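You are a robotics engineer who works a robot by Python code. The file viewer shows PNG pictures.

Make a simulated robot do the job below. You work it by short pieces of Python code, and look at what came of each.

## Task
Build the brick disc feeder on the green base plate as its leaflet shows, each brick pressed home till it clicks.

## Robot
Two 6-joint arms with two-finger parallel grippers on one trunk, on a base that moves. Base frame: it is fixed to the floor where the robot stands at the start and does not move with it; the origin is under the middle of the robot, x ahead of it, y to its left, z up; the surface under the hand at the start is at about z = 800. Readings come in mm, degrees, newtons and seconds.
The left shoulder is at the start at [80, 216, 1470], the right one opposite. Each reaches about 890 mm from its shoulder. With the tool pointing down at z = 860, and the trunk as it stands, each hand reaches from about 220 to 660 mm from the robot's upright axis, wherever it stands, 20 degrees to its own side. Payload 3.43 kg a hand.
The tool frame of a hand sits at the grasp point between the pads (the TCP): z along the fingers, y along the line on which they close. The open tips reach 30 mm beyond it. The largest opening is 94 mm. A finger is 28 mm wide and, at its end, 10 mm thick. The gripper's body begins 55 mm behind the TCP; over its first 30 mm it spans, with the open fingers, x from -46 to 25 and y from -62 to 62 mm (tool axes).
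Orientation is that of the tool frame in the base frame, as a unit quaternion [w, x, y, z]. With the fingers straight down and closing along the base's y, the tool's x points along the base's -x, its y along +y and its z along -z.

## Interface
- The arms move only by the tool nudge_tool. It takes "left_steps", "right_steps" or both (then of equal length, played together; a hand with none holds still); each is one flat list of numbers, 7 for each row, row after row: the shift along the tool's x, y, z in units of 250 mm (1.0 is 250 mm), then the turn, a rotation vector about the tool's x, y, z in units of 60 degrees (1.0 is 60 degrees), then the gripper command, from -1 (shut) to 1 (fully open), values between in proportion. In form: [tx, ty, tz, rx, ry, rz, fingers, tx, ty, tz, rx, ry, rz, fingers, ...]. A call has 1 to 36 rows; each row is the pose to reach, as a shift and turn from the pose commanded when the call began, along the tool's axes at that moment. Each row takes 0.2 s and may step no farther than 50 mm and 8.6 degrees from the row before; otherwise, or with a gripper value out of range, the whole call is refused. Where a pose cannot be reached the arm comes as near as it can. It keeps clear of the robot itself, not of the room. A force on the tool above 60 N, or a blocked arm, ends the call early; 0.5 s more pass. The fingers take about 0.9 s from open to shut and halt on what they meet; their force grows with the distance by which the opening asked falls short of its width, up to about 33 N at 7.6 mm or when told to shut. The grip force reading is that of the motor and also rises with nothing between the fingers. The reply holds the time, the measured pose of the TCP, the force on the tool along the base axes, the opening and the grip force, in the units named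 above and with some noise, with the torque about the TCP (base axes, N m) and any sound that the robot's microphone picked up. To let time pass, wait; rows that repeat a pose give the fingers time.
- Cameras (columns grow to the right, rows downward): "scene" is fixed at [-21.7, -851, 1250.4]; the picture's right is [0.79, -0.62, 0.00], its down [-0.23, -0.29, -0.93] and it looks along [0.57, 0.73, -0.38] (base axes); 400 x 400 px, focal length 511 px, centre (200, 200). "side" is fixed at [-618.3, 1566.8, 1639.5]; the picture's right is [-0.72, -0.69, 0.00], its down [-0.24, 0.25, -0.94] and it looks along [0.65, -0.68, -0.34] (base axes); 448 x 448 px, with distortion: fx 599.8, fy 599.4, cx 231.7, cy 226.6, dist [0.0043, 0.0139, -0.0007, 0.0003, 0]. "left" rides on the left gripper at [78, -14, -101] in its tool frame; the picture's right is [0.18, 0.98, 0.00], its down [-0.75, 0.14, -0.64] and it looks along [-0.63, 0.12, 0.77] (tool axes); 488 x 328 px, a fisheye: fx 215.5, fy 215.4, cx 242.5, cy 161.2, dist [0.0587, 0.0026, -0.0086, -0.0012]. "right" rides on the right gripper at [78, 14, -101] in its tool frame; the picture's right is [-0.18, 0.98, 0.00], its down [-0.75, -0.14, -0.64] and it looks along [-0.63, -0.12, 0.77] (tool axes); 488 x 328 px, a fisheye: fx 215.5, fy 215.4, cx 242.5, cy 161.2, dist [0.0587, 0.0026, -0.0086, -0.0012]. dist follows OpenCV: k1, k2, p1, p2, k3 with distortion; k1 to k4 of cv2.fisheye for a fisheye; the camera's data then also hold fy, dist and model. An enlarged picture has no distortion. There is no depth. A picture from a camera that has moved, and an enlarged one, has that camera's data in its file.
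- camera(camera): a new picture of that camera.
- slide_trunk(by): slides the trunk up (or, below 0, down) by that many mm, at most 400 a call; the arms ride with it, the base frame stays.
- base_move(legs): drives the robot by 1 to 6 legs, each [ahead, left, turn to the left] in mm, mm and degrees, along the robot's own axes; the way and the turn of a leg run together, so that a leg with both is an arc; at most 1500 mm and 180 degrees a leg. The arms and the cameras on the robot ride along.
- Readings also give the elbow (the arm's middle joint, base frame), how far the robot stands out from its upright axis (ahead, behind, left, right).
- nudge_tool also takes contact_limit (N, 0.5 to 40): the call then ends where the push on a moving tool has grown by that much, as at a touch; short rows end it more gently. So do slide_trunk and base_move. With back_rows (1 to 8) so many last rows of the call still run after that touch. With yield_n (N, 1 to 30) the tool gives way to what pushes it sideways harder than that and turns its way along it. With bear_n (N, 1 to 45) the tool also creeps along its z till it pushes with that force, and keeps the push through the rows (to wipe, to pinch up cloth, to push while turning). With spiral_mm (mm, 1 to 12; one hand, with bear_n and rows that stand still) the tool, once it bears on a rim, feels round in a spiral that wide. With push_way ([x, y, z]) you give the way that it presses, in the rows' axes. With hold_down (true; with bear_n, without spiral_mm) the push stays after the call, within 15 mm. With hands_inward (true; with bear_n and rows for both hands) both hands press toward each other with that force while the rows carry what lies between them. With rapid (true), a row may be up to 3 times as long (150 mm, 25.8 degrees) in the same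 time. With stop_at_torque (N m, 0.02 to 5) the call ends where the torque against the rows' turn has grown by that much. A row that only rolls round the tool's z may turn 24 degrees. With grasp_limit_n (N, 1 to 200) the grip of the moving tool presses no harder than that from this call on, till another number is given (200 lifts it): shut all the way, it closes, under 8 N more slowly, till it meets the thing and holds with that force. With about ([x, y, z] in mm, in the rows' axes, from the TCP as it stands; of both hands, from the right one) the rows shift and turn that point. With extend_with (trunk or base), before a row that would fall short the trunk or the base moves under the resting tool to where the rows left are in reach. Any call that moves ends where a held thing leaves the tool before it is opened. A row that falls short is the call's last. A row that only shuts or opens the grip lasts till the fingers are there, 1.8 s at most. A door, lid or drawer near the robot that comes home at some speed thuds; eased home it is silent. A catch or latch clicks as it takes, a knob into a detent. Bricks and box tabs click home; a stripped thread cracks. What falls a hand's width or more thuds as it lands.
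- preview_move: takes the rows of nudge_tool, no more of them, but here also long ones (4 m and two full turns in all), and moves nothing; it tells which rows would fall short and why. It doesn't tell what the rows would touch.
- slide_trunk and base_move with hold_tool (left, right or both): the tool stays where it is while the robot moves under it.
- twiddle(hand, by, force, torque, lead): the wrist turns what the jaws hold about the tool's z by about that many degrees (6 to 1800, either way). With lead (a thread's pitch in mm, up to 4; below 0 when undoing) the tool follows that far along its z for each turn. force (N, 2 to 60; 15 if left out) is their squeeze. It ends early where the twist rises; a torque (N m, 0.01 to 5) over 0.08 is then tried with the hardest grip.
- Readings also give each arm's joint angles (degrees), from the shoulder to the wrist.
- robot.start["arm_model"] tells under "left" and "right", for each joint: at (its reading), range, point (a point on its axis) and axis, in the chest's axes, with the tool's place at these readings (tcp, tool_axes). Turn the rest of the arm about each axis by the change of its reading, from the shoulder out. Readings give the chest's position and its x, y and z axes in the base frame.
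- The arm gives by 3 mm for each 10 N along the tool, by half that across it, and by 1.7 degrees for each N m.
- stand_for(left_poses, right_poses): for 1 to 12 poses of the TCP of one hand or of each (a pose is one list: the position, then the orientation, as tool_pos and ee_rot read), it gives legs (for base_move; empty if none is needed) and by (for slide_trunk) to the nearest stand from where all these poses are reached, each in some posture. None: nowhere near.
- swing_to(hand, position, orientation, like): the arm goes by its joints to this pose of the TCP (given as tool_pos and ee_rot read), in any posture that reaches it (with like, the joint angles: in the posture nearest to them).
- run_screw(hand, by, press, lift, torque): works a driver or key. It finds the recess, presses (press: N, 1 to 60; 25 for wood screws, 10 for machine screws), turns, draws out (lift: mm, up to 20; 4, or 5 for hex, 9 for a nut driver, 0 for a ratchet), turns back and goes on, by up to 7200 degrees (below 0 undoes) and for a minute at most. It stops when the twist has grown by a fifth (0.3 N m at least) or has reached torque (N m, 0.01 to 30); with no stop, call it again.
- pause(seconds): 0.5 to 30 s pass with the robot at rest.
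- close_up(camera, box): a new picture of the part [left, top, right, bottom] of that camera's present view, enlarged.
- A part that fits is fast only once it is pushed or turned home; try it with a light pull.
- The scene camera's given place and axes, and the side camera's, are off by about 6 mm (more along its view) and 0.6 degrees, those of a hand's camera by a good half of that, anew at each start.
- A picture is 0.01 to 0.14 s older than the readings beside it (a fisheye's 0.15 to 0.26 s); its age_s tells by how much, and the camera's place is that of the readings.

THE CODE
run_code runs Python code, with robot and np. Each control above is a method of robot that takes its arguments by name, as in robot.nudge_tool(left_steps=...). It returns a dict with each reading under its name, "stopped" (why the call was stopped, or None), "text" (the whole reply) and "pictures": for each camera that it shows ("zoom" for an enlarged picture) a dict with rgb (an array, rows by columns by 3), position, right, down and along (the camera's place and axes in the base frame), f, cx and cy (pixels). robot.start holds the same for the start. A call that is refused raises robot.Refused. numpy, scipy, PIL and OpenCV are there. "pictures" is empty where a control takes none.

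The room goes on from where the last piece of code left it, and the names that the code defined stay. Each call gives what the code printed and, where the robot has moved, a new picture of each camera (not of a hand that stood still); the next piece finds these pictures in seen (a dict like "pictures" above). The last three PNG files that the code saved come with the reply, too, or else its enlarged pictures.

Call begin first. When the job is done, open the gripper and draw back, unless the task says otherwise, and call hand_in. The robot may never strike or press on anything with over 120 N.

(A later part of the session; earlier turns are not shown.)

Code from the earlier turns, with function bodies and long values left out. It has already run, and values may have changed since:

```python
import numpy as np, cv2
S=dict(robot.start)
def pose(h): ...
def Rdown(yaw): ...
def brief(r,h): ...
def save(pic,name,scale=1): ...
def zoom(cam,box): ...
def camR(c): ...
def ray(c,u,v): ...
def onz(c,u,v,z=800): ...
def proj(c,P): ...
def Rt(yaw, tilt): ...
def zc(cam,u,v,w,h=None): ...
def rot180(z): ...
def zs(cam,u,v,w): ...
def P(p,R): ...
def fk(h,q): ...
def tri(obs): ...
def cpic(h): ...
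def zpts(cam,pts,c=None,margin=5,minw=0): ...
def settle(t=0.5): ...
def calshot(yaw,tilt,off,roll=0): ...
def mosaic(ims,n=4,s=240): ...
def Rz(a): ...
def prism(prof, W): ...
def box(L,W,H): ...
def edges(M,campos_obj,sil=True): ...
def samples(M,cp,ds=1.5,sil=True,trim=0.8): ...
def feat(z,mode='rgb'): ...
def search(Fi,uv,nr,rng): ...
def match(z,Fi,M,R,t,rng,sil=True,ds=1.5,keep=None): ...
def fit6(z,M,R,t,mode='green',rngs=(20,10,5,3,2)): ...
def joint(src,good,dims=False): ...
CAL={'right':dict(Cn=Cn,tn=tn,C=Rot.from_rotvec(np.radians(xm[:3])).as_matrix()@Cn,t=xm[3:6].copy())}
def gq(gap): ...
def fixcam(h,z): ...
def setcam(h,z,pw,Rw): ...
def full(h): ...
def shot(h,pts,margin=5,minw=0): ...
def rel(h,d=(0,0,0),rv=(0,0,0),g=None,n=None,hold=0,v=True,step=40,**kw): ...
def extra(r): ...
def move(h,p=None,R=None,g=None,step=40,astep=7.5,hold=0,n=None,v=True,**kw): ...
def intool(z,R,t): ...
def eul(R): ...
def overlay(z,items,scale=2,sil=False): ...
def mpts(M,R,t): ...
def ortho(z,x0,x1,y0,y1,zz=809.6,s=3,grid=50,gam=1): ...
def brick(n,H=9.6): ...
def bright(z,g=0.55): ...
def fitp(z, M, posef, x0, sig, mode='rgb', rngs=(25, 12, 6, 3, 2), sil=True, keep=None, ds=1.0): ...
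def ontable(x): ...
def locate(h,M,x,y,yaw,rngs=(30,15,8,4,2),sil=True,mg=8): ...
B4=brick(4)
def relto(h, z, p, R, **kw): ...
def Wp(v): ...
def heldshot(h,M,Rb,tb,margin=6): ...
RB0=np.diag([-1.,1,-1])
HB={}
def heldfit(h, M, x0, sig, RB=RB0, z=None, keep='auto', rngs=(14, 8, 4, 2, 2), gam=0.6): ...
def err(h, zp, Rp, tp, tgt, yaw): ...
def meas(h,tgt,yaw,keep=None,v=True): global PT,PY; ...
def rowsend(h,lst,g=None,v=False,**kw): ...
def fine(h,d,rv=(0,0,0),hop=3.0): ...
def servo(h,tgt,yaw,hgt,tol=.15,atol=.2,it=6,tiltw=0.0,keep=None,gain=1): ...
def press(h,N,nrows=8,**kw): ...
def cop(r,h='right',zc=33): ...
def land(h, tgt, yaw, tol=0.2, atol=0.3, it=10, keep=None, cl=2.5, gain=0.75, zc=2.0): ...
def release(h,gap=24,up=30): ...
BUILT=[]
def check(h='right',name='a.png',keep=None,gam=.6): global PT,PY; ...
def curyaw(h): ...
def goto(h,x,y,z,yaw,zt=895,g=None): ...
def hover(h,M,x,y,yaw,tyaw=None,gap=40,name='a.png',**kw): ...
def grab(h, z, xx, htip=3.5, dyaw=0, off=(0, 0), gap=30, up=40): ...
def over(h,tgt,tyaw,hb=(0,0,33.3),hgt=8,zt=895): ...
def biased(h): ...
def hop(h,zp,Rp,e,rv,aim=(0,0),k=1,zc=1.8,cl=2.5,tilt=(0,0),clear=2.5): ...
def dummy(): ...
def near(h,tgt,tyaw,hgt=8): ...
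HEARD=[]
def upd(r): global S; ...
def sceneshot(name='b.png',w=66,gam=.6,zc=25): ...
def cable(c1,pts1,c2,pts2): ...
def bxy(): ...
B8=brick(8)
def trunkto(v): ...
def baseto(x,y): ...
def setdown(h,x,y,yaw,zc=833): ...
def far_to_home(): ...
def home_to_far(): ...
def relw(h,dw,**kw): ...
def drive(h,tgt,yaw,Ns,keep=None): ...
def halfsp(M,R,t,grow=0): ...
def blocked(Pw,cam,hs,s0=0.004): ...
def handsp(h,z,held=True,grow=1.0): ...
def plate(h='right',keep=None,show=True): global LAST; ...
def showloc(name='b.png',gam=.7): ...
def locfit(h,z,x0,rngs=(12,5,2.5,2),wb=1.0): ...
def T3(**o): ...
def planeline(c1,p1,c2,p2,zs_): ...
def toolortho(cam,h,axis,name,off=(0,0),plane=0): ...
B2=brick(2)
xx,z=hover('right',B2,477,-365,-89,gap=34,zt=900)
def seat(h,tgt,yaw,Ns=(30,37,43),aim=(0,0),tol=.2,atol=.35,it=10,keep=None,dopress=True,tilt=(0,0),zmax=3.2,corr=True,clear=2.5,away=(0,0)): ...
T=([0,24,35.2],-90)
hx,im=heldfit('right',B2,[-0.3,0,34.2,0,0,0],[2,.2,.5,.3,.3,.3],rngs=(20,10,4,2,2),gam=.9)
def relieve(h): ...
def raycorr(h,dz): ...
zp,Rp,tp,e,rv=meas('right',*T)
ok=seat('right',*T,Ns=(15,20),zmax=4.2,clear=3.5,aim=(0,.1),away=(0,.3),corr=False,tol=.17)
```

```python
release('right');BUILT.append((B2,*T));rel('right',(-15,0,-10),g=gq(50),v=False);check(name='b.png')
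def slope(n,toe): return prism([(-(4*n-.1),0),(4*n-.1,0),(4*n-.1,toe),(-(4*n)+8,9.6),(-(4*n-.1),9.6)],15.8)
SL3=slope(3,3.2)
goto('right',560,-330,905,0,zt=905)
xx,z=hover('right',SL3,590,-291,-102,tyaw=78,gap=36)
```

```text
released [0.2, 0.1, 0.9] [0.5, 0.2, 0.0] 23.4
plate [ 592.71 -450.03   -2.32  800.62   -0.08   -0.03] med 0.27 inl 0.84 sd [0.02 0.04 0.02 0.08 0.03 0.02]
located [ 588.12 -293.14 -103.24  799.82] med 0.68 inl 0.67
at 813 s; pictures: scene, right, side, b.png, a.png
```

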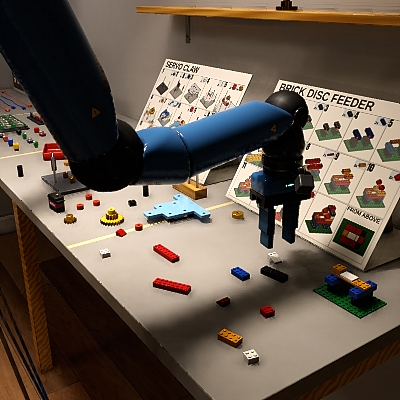

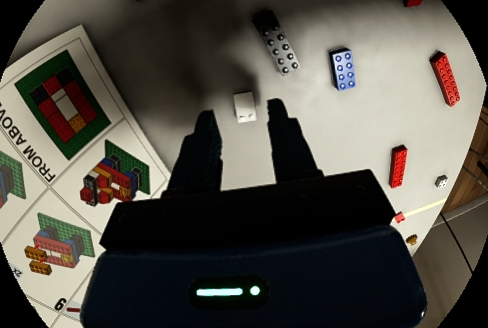

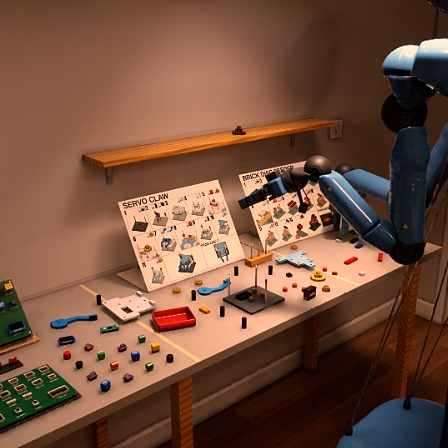

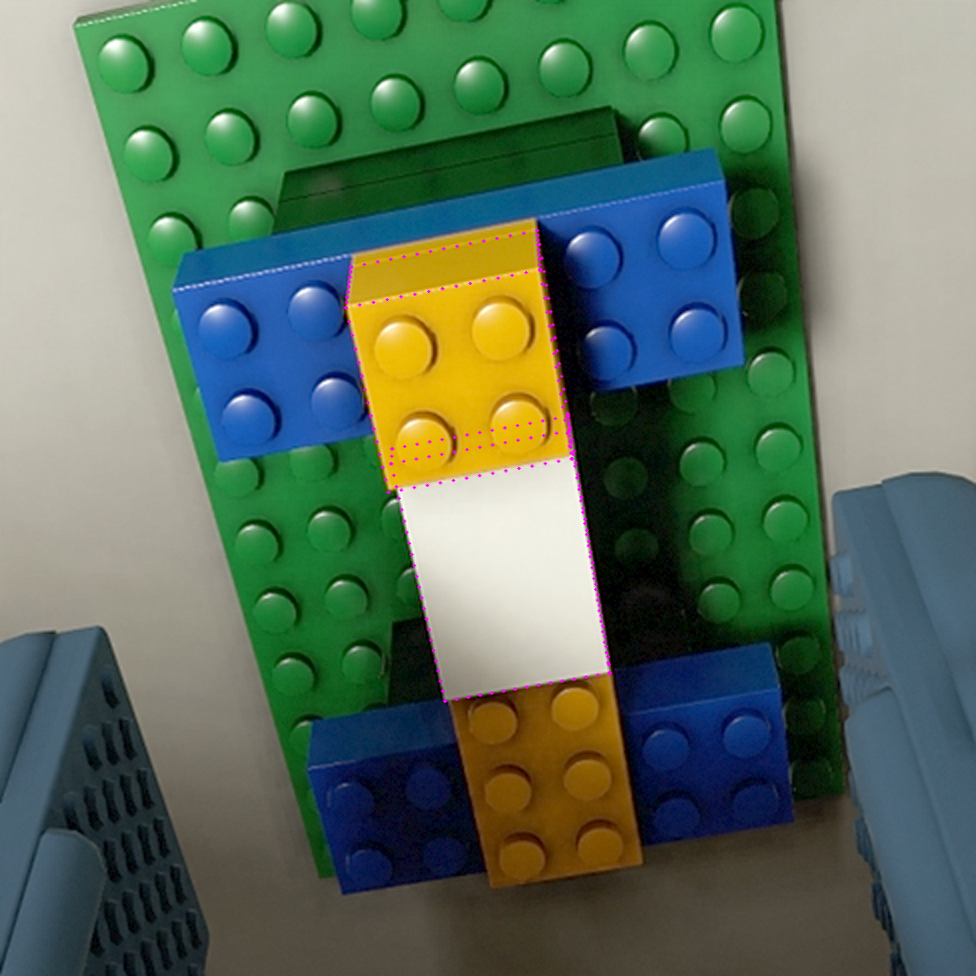

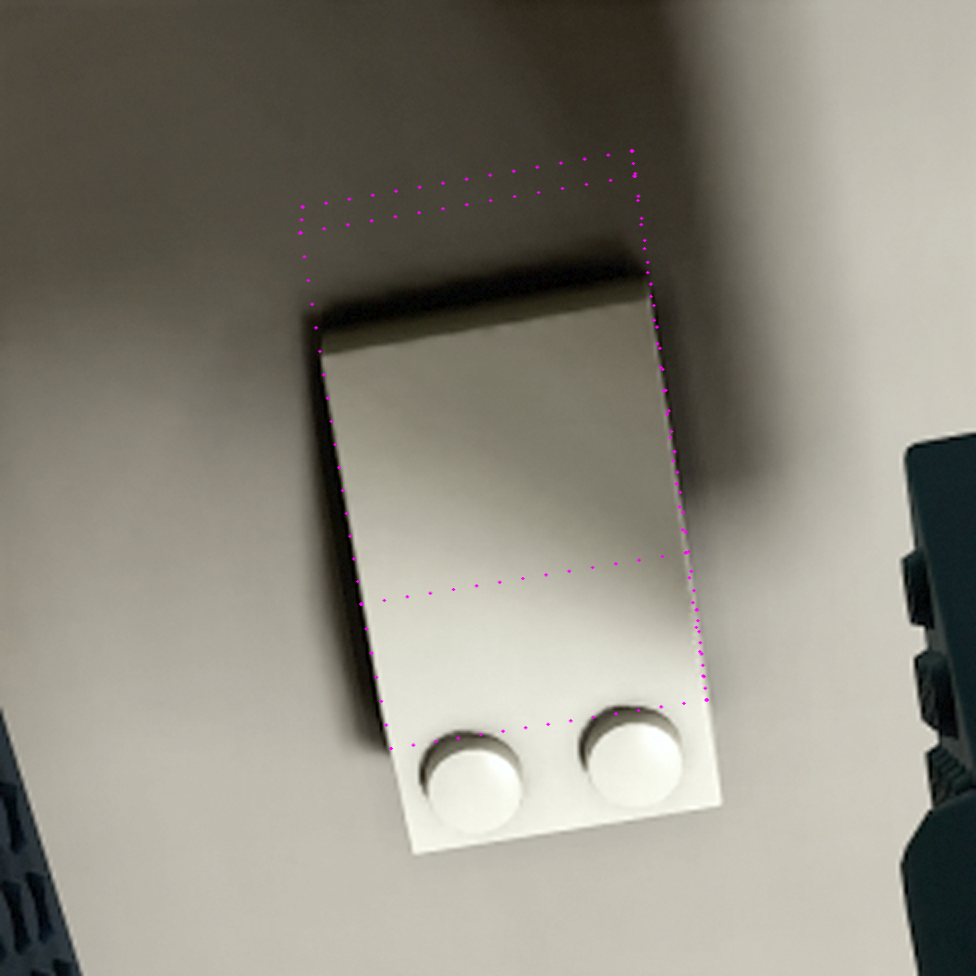

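```python
x0=xx.copy();x0[:2]+=5.9*np.array([np.cos(np.radians(77)),np.sin(np.radians(77))])
xx,R,t,inf=fitp(bright(z,.7),SL3,ontable,x0,[3,3,3,.4],rngs=(6,4,2,2),sil=False);print(xx,inf['med'],inf['inl'])
save(overlay(bright(z,.7),[(SL3,R,t,(255,0,255))]),'b.png')
grab('right',z,xx,htip=2.8,dyaw=180,off=(2.8,0),gap=28)
goto('right',580,-340,905,0,zt=905)
T=([0,-20,35.2],90)
RB180=RB0@Rz(180)
over('right',T[0],-90,hb=(3,0,32.2),hgt=16,zt=905)
hx,im=heldfit('right',SL3,[3.2,0,32.2,0,0,0],[2,.2,.5,.3,.3,.3],RB=RB180,rngs=(20,10,4,2,2),gam=.9);save(im,'a.png');biased('right')
zp,Rp,tp,e,rv=meas('right',*T)
```

```text
[ 589.4890591  -287.52789158 -102.86147705  800.26314088] 0.45731704649923094 0.7465753424657534
touch [590.8, -284.2, 829.3] True
grip 14.6 33.3 [0.5, -0.1, -0.2]
lifted 14.6 [0.3, -0.1, 0.2]
held [ 3.47 -0.03 32.59  0.08  0.14 -0.15] med 0.24 inl 0.80 sd [0.08 0.05 0.15 0.27 0.22 0.16]
 e [ 0.87 -1.05 16.1 ] rv [0.12 0.07 0.3 ] plate [ 592.46 -448.99   -2.33  800.22] med 0.37 inl 0.84 [592.1, -473.6, 884.0] 827.9
at 828 s; pictures: scene, right, side, b.png, a.png
```

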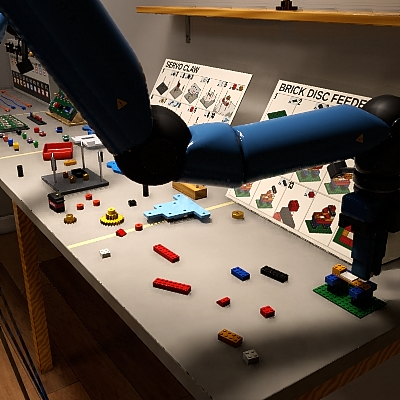

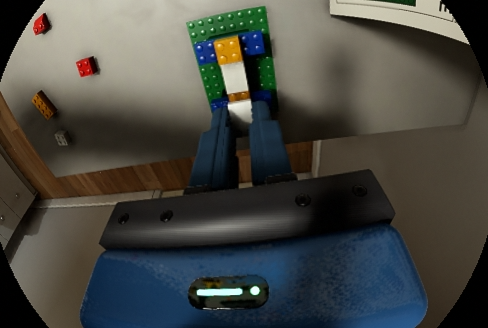

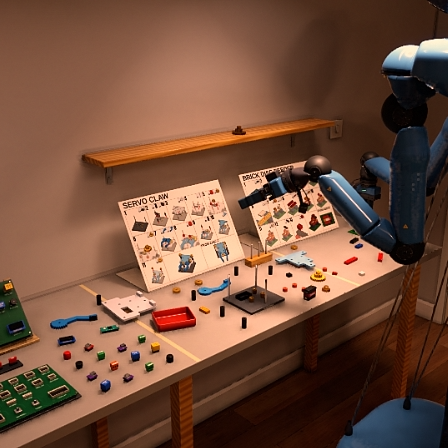

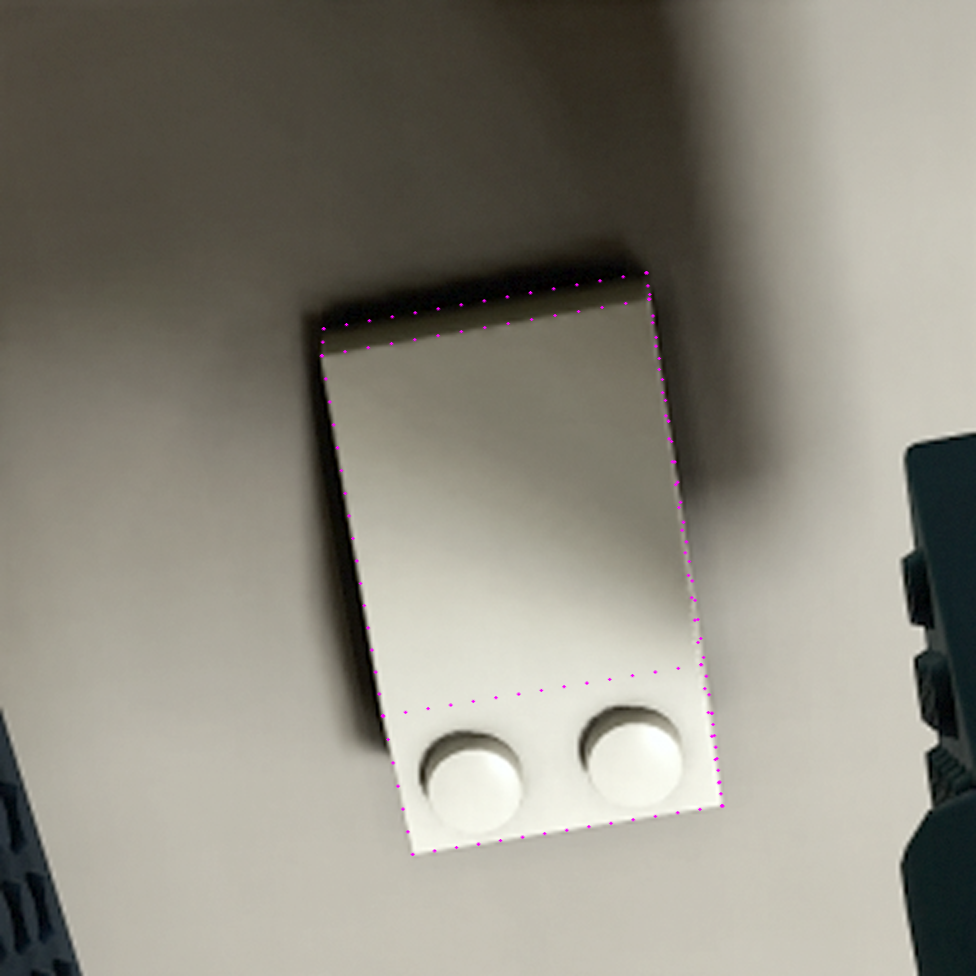

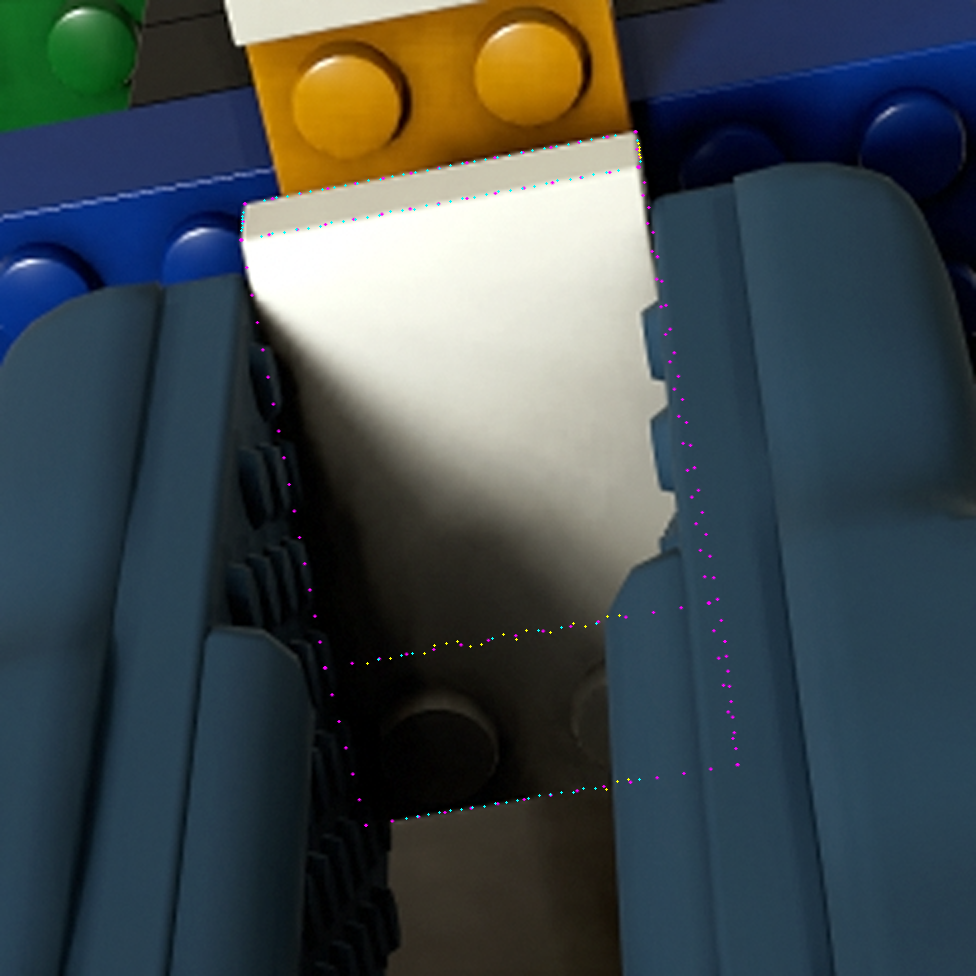

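```python
def probe(h,tgt,yaw,aim,clear=3.5):
    zp,Rp,tp,e,rv=meas(h,tgt,yaw)
    for i in range(3):
        hop(h,zp,Rp,e,rv,np.array(aim,float),1,clear=clear);zp,Rp,tp,e,rv=meas(h,tgt,yaw)
        if abs(e[:2]).max()>.62 and abs(e[2]-1.72)<.85:
            raycorr(h,e[2]-1.72);print('   corr',round(e[2]-1.72,2));return True
    return False
probe('right',*T,(0,-1.0))
ok=seat('right',*T,Ns=(21,26),zmax=4.2,clear=3.5,aim=(0,-.05),away=(0,-.3),corr=False,tol=.17);print(ok)
save(bright(heldshot('right',SL3,RB180,HB['right']['t'],margin=14),.8),'a.png',2)
```

```text
e [ 0.82 -1.06 15.99] rv [0.13 0.07 0.29] plate [ 592.5  -448.98   -2.32  800.32] med 0.37 inl 0.84 [592.1, -473.6, 884.0] 827.9
 e [-0.02 -0.42  1.22] rv [0.13 0.1  0.  ] plate [ 591.95 -449.93   -1.98  800.4 ] med 0.39 inl 0.79 [591.0, -473.2, 869.2] 831.4
 e [ 0.06 -1.87  1.29] rv [ 0.15  0.07 -0.03] plate [ 592.02 -449.1    -2.    800.86] med 0.39 inl 0.81 [591.3, -474.4, 869.9] 834.9
   corr -0.43
 e [ 0.09 -1.64  1.71] rv [ 0.15  0.07 -0.04] plate [ 592.02 -449.11   -1.99  800.87] med 0.39 inl 0.81 [591.3, -474.4, 869.9] 834.9
 e [-0.29  0.42  3.3 ] rv [ 0.22  0.02 -0.05] plate [ 592.17 -449.07   -1.97  800.08] med 0.34 inl 0.87 [591.9, -471.3, 871.1] 838.1
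 e [ 0.01 -0.17  1.53] rv [0.11 0.09 0.03] plate [ 592.27 -448.82   -2.06  799.87] med 0.39 inl 0.79 [590.8, -472.4, 869.0] 841.6
   **  843.5 heard: click
   >> heard: click
   F [-1.3, -0.3, 20.5] cop [-3.3 -1. ]
 e [ 0.03 -0.16  0.16] rv [-0.09 -0.24  0.02] plate [ 592.63 -449.78   -2.11  800.29] med 0.38 inl 0.83 [592.1, -473.0, 868.3] 844.0
True
at 844 s; pictures: scene, right, side, a.png
```

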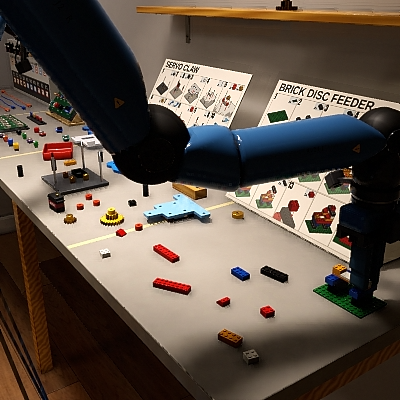

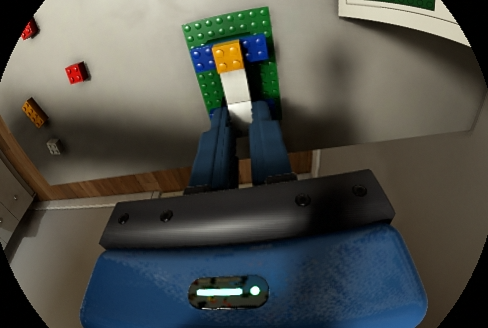

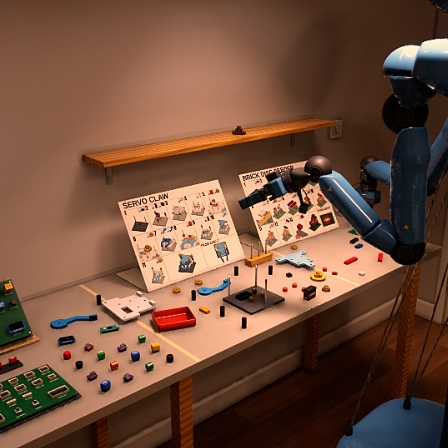

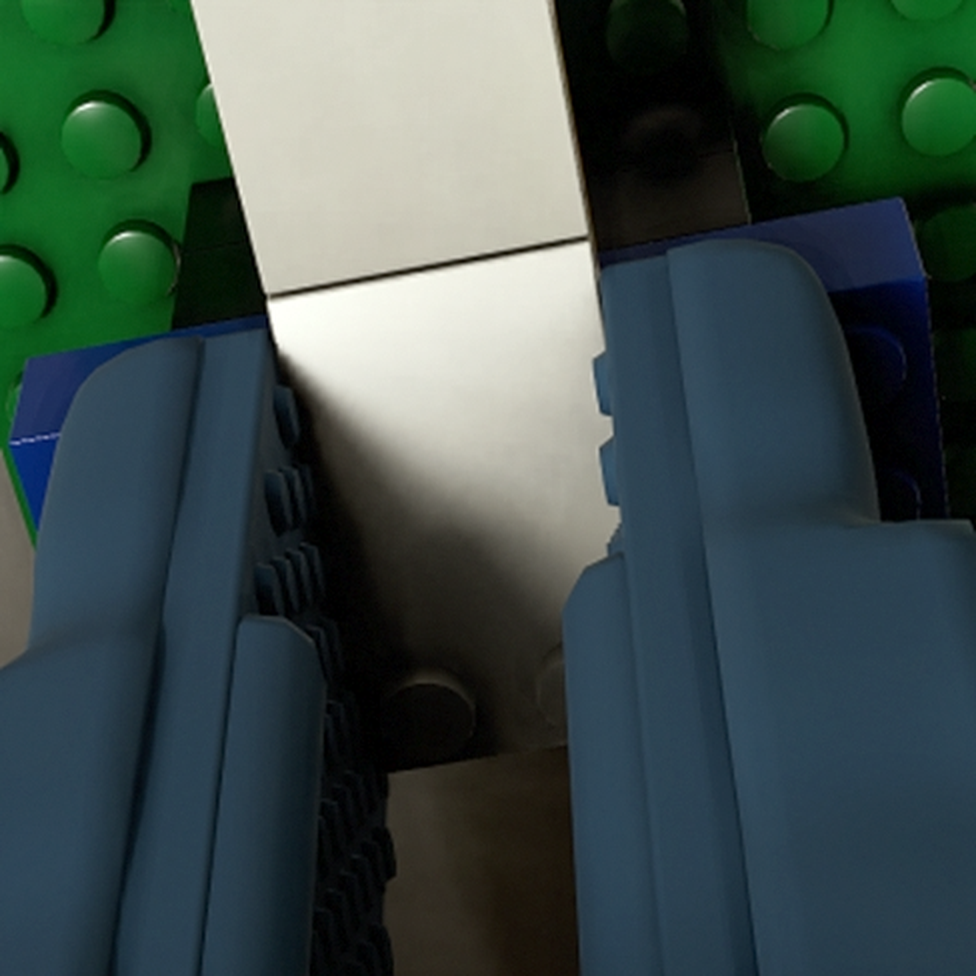

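```python
release('right');BUILT.append((SL3,*T));rel('right',(0,0,-10),g=gq(50),v=False);check(name='b.png')
goto('right',540,-280,905,0,zt=905);sceneshot('c.png')
move('right',[520,-290,910],Rt(0,25),v=False)
move('right',bxy()+[400,-240,1005],Rt(0,34),v=False)
baseto(50,640)
move('right',[520,470,965],Rt(0,15),g=gq(60),v=False);settle(.8)
c=fixcam('right',zoom('right',[120,0,380,170]));save(ortho(c,420,680,340,640,809.6,3),'a.png')
```

```text
released [-0.8, -0.1, -0.2] [-0.1, 0.4, 0.3] 23.5
plate [ 592.9  -449.84   -2.    800.95   -0.1    -0.02] med 0.39 inl 0.84 sd [0.02 0.02 0.03 0.07 0.03 0.03]
base [49.6, 635.1, 0.1]
at 863 s; pictures: scene, right, left, side, b.png, c.png, a.png
```

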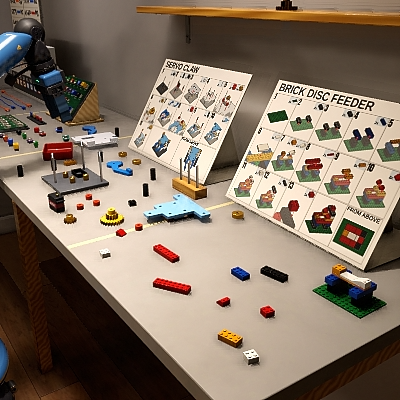

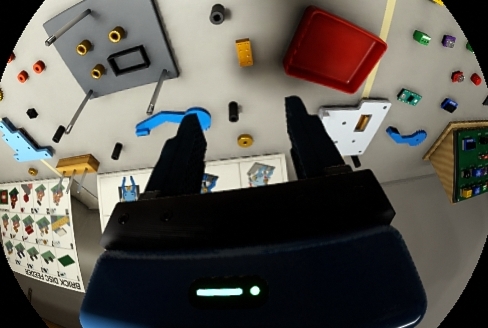

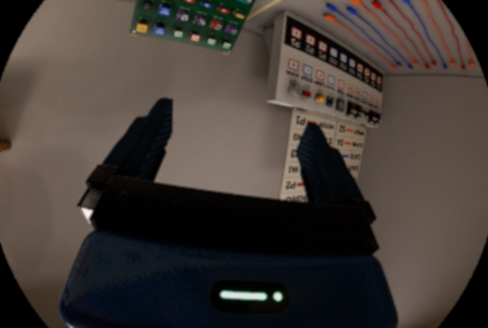

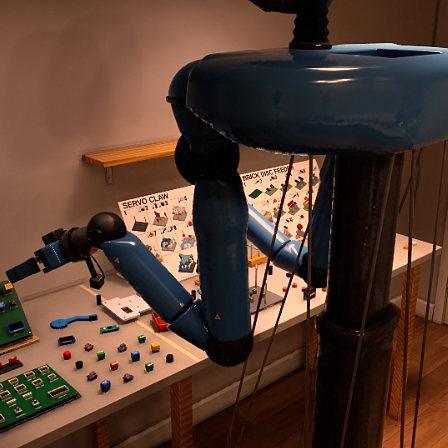

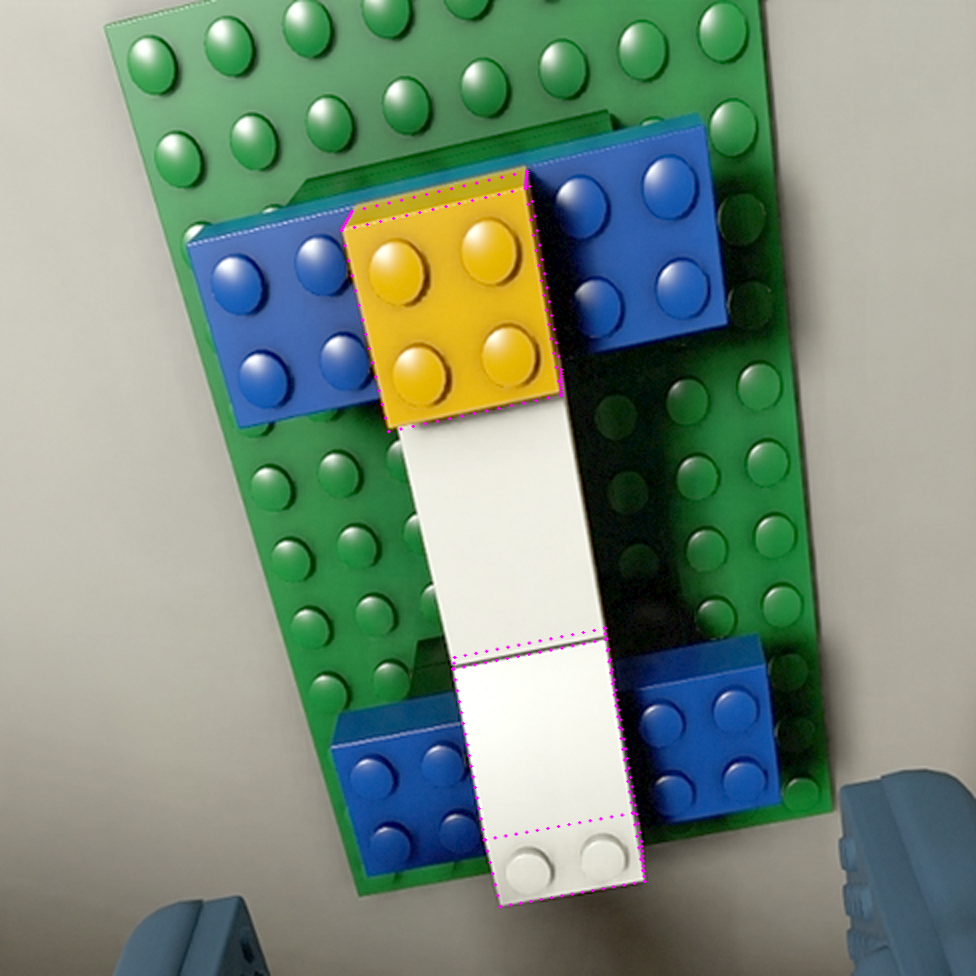

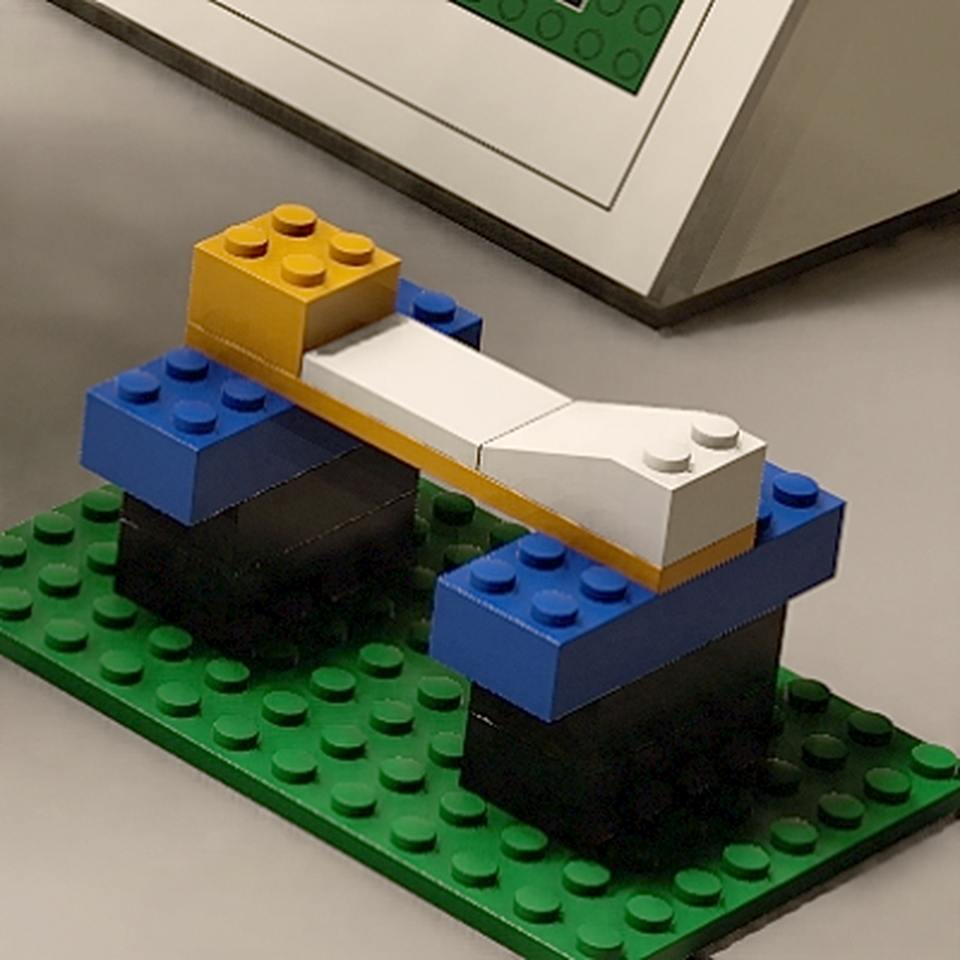

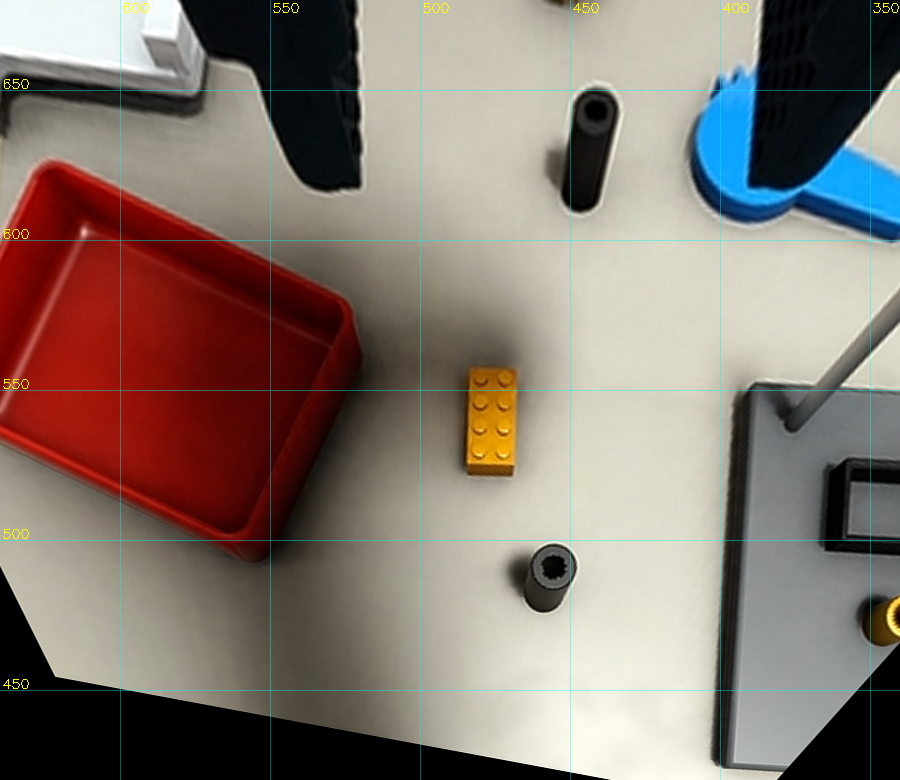

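```python
move('right',[541,476,915],Rdown(-1),g=gq(32),v=False)
move('right',[541,476,868],Rdown(-1),v=False,hold=1);settle(.7)
xx,z,im=locate('right',B4,541,476,-1);save(im,'a.png')
assert abs(xx[0]-541)<4 and abs(xx[1]-476)<4
grab('right',z,xx,htip=2.5,gap=28,up=80)
move('right',[535,476,950],Rt(0,18),v=False)
move('right',bxy()+[400,-220,1005],Rt(0,34),v=False)
baseto(50,-60);print(S['right_finger_gap'])
move('right',[520,-230,900],Rdown(0),v=False)
setdown('right',550,-190,0,832)
```

```text
located [541.34 476.6   -1.5  800.26] med 0.22 inl 0.88
touch [541.3, 476.5, 830.2] True
grip 14.6 33.6 [0.1, 0.2, 0.1]
lifted 14.6 [1.7, 0.7, -0.2]
base [49.1, -52.3, -0.2] 
14.6
set [551.1, -189.8, 832.2] True
at 890 s; pictures: scene, right, left, side, a.png
```

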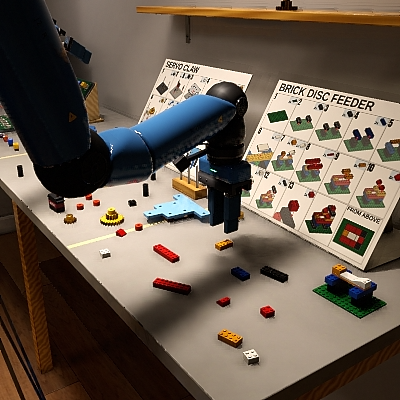

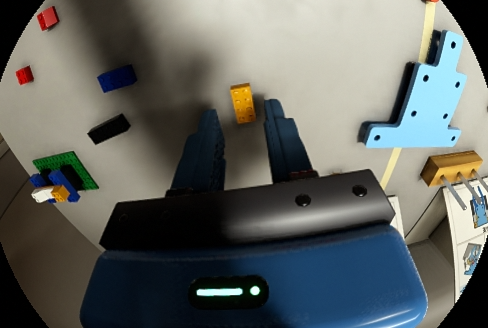

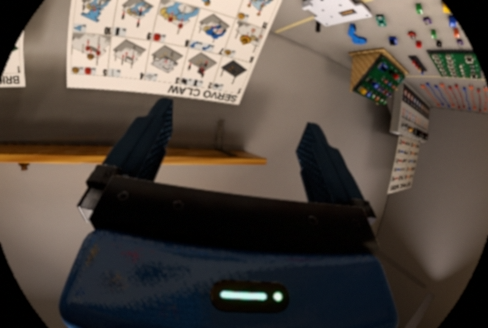

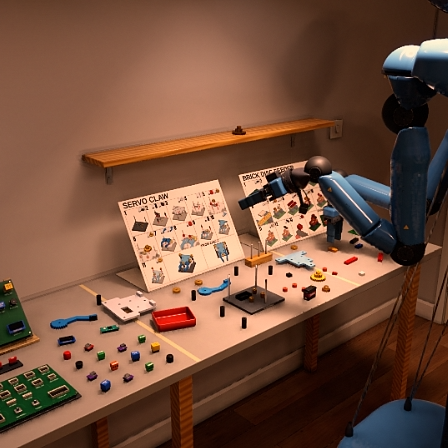

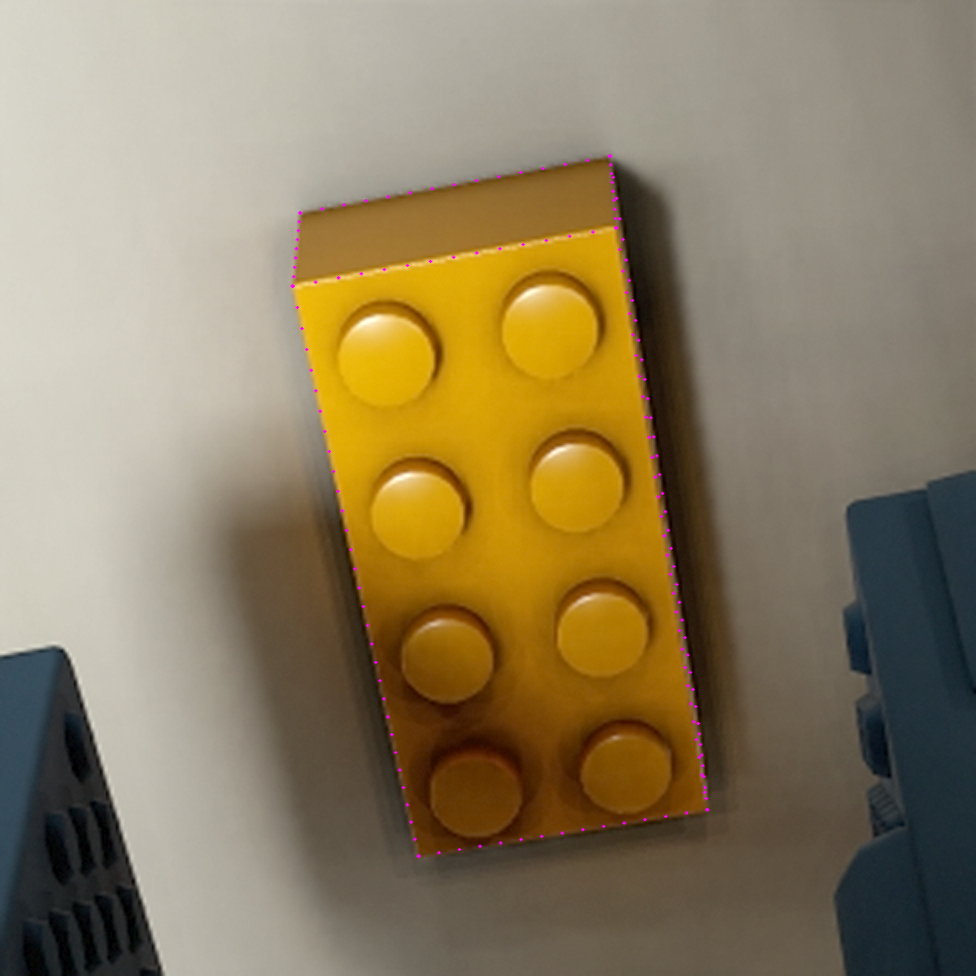

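```python
xx,z=hover('right',B8,387,-251,119,tyaw=29,gap=84)
```

```text
located [ 386.5  -251.55  117.92  800.  ] med 0.20 inl 0.84
at 894 s; pictures: scene, right, side, a.png
```

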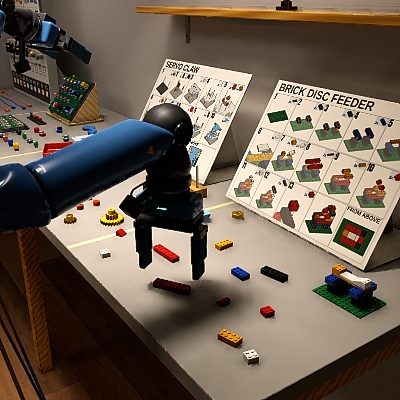

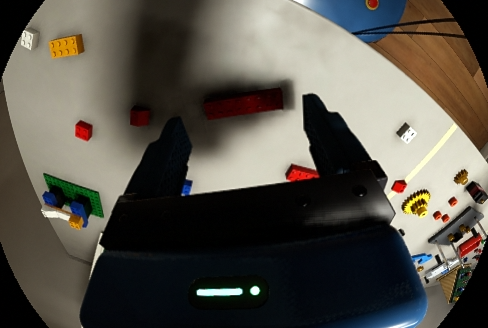

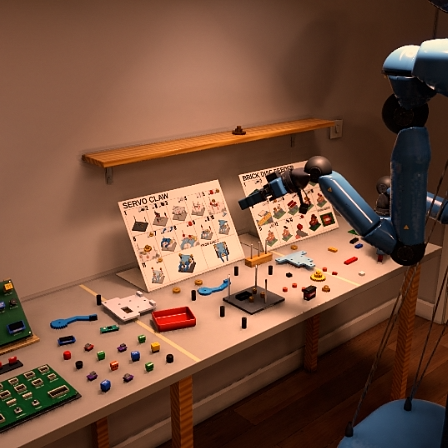

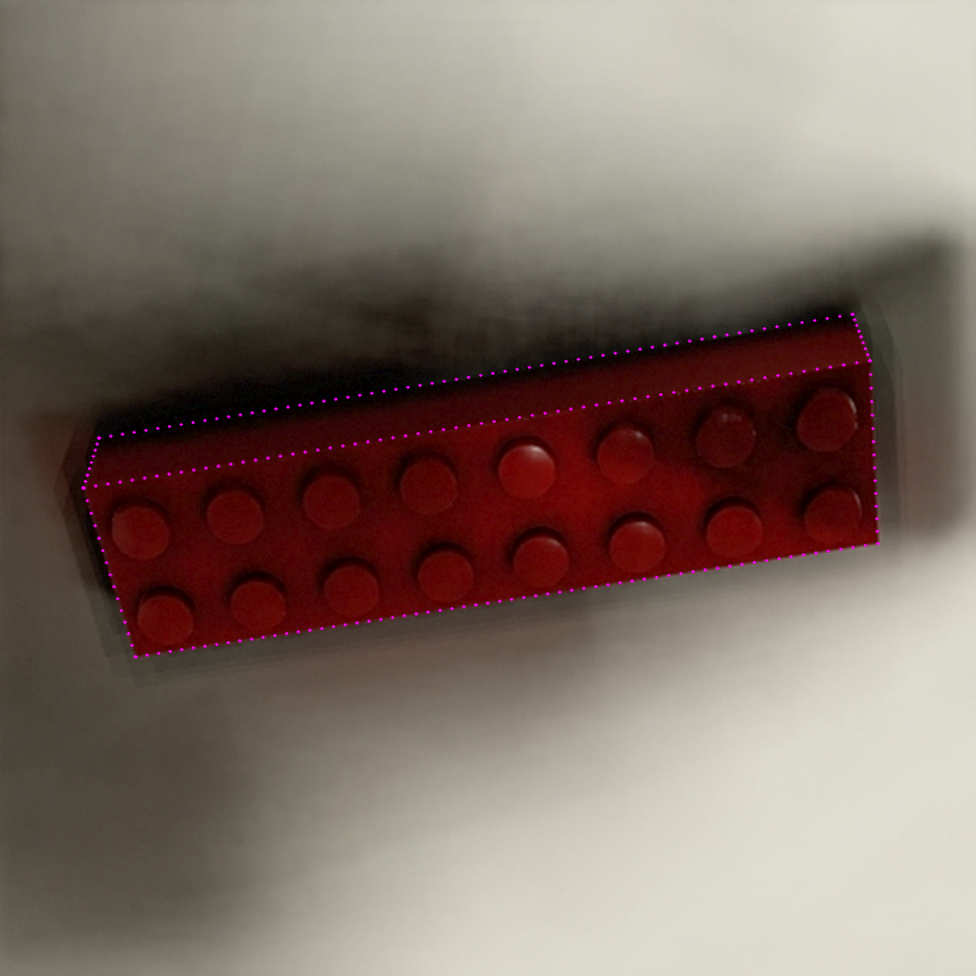

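```python
grab('right',z,xx,htip=2.8,dyaw=-90,off=(6.7,0),gap=76)
RB90=RB0@Rz(90)
T=([16,0,32.0],90)
over('right',[17,0,32.0],0,hb=(7.2,0,32.2),hgt=24,zt=905)
hx,im=heldfit('right',B8,[7.2,0,32.2,0,0,0],[2,.3,.6,.5,.5,.5],RB=RB90,rngs=(16,10,4,2,2),gam=.8);save(im,'a.png');biased('right')
zp,Rp,tp,e,rv=meas('right',*T);showloc()
```

```text
touch [392.4, -247.6, 829.9] True
grip 62.5 33.3 [0.3, -0.1, 0.0]
lifted 62.5 [-0.1, -0.5, 0.6]
held [ 6.92 -0.03 32.52  0.72 -0.68  0.14] med 0.13 inl 0.95 sd [0.07 0.04 0.13 0.3  0.18 0.15]
 e [ 1.72  0.28 23.13] rv [-0.85 -0.8   0.02] plate [ 592.79 -449.74   -2.02  800.03] med 0.32 inl 0.79 [616.8, -449.6, 888.2] 906.1
at 906 s; pictures: scene, right, side, a.png, b.png
```

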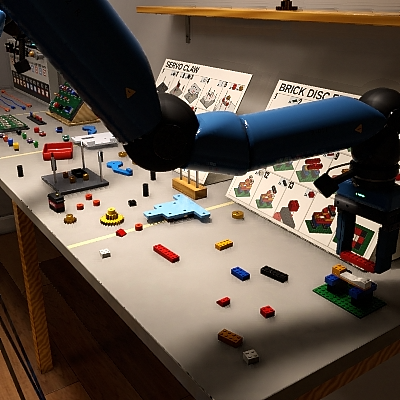

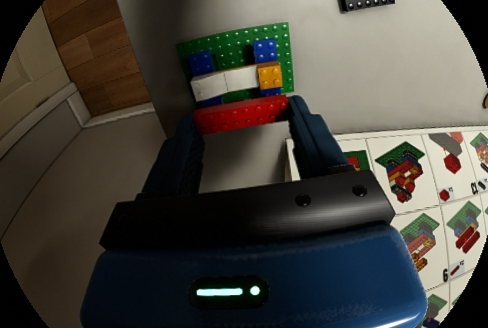

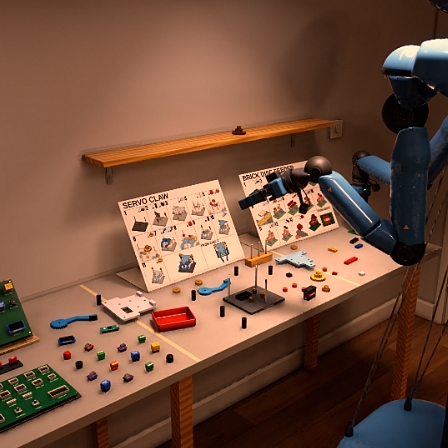

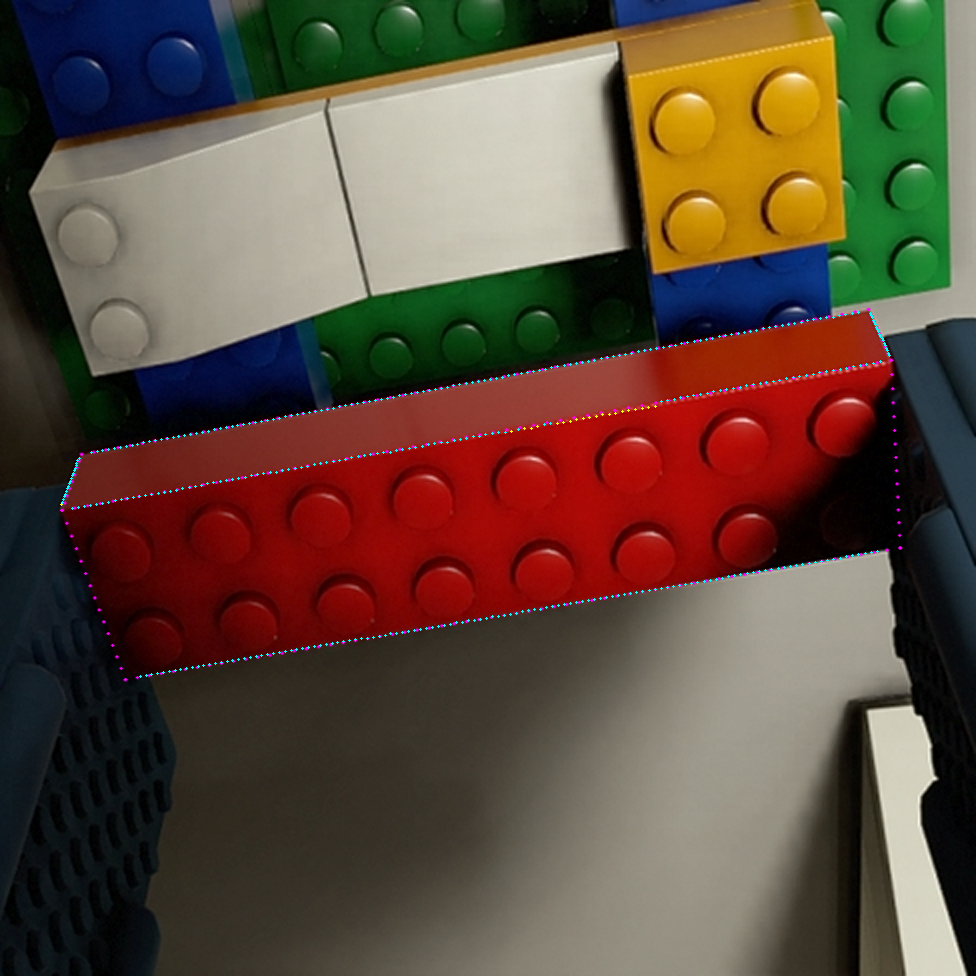

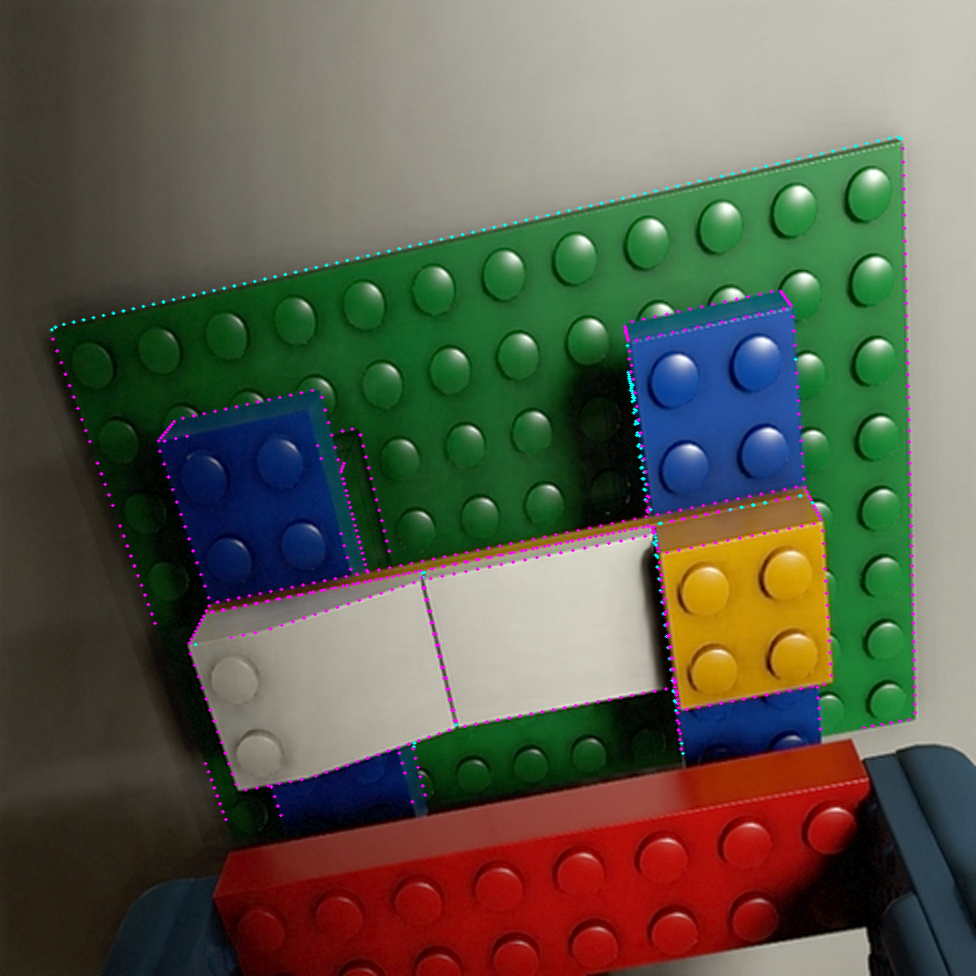

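```python
zp,Rp,tp,e,rv=servo('right',[17.2,0,32.0],90,17,tol=.5,atol=.4,it=4)
r=rel('right',(0,0,11),n=8,contact_limit=2.5);settle()
if not r['stopped']:
    probe('right',*T,(1.0,0),clear=2.5)
save(bright(heldshot('right',B8,RB90,HB['right']['t'],margin=14),.8),'a.png',2)
```

```text
e [ 0.52  0.28 23.12] rv [-0.85 -0.8   0.02] plate [ 592.79 -449.74   -2.02  800.04] med 0.32 inl 0.78 [616.8, -449.6, 888.2] 906.1
 e [ 0.45 -0.76 17.14] rv [-0.83 -0.87  0.01] plate [ 592.68 -448.66   -2.03  800.65] med 0.31 inl 0.77 [617.5, -449.9, 881.5] 907.9
 e [-0.24 -0.11 17.46] rv [-0.82 -0.86  0.02] plate [ 593.34 -449.2    -2.    799.94] med 0.31 inl 0.78 [617.0, -449.9, 882.1] 909.4
right t 911.4 pos [616.3, -449.9, 870.8] F [-0.5, 0.0, -0.1] T [0.01, 0.02, -0.03] gap 62.5 gf 33.1 stop None
 e [1.23 0.35 5.99] rv [-0.81 -0.78  0.  ] plate [ 592.47 -449.03   -1.97  800.05] med 0.32 inl 0.79 [616.2, -449.8, 870.8] 911.9
 e [ 1.16 -0.45  1.45] rv [-0.83 -0.81 -0.03] plate [ 591.84 -449.19   -1.95  800.52] med 0.40 inl 0.76 [615.6, -450.5, 867.4] 915.7
   corr -0.27
at 916 s; pictures: scene, right, side, a.png
```

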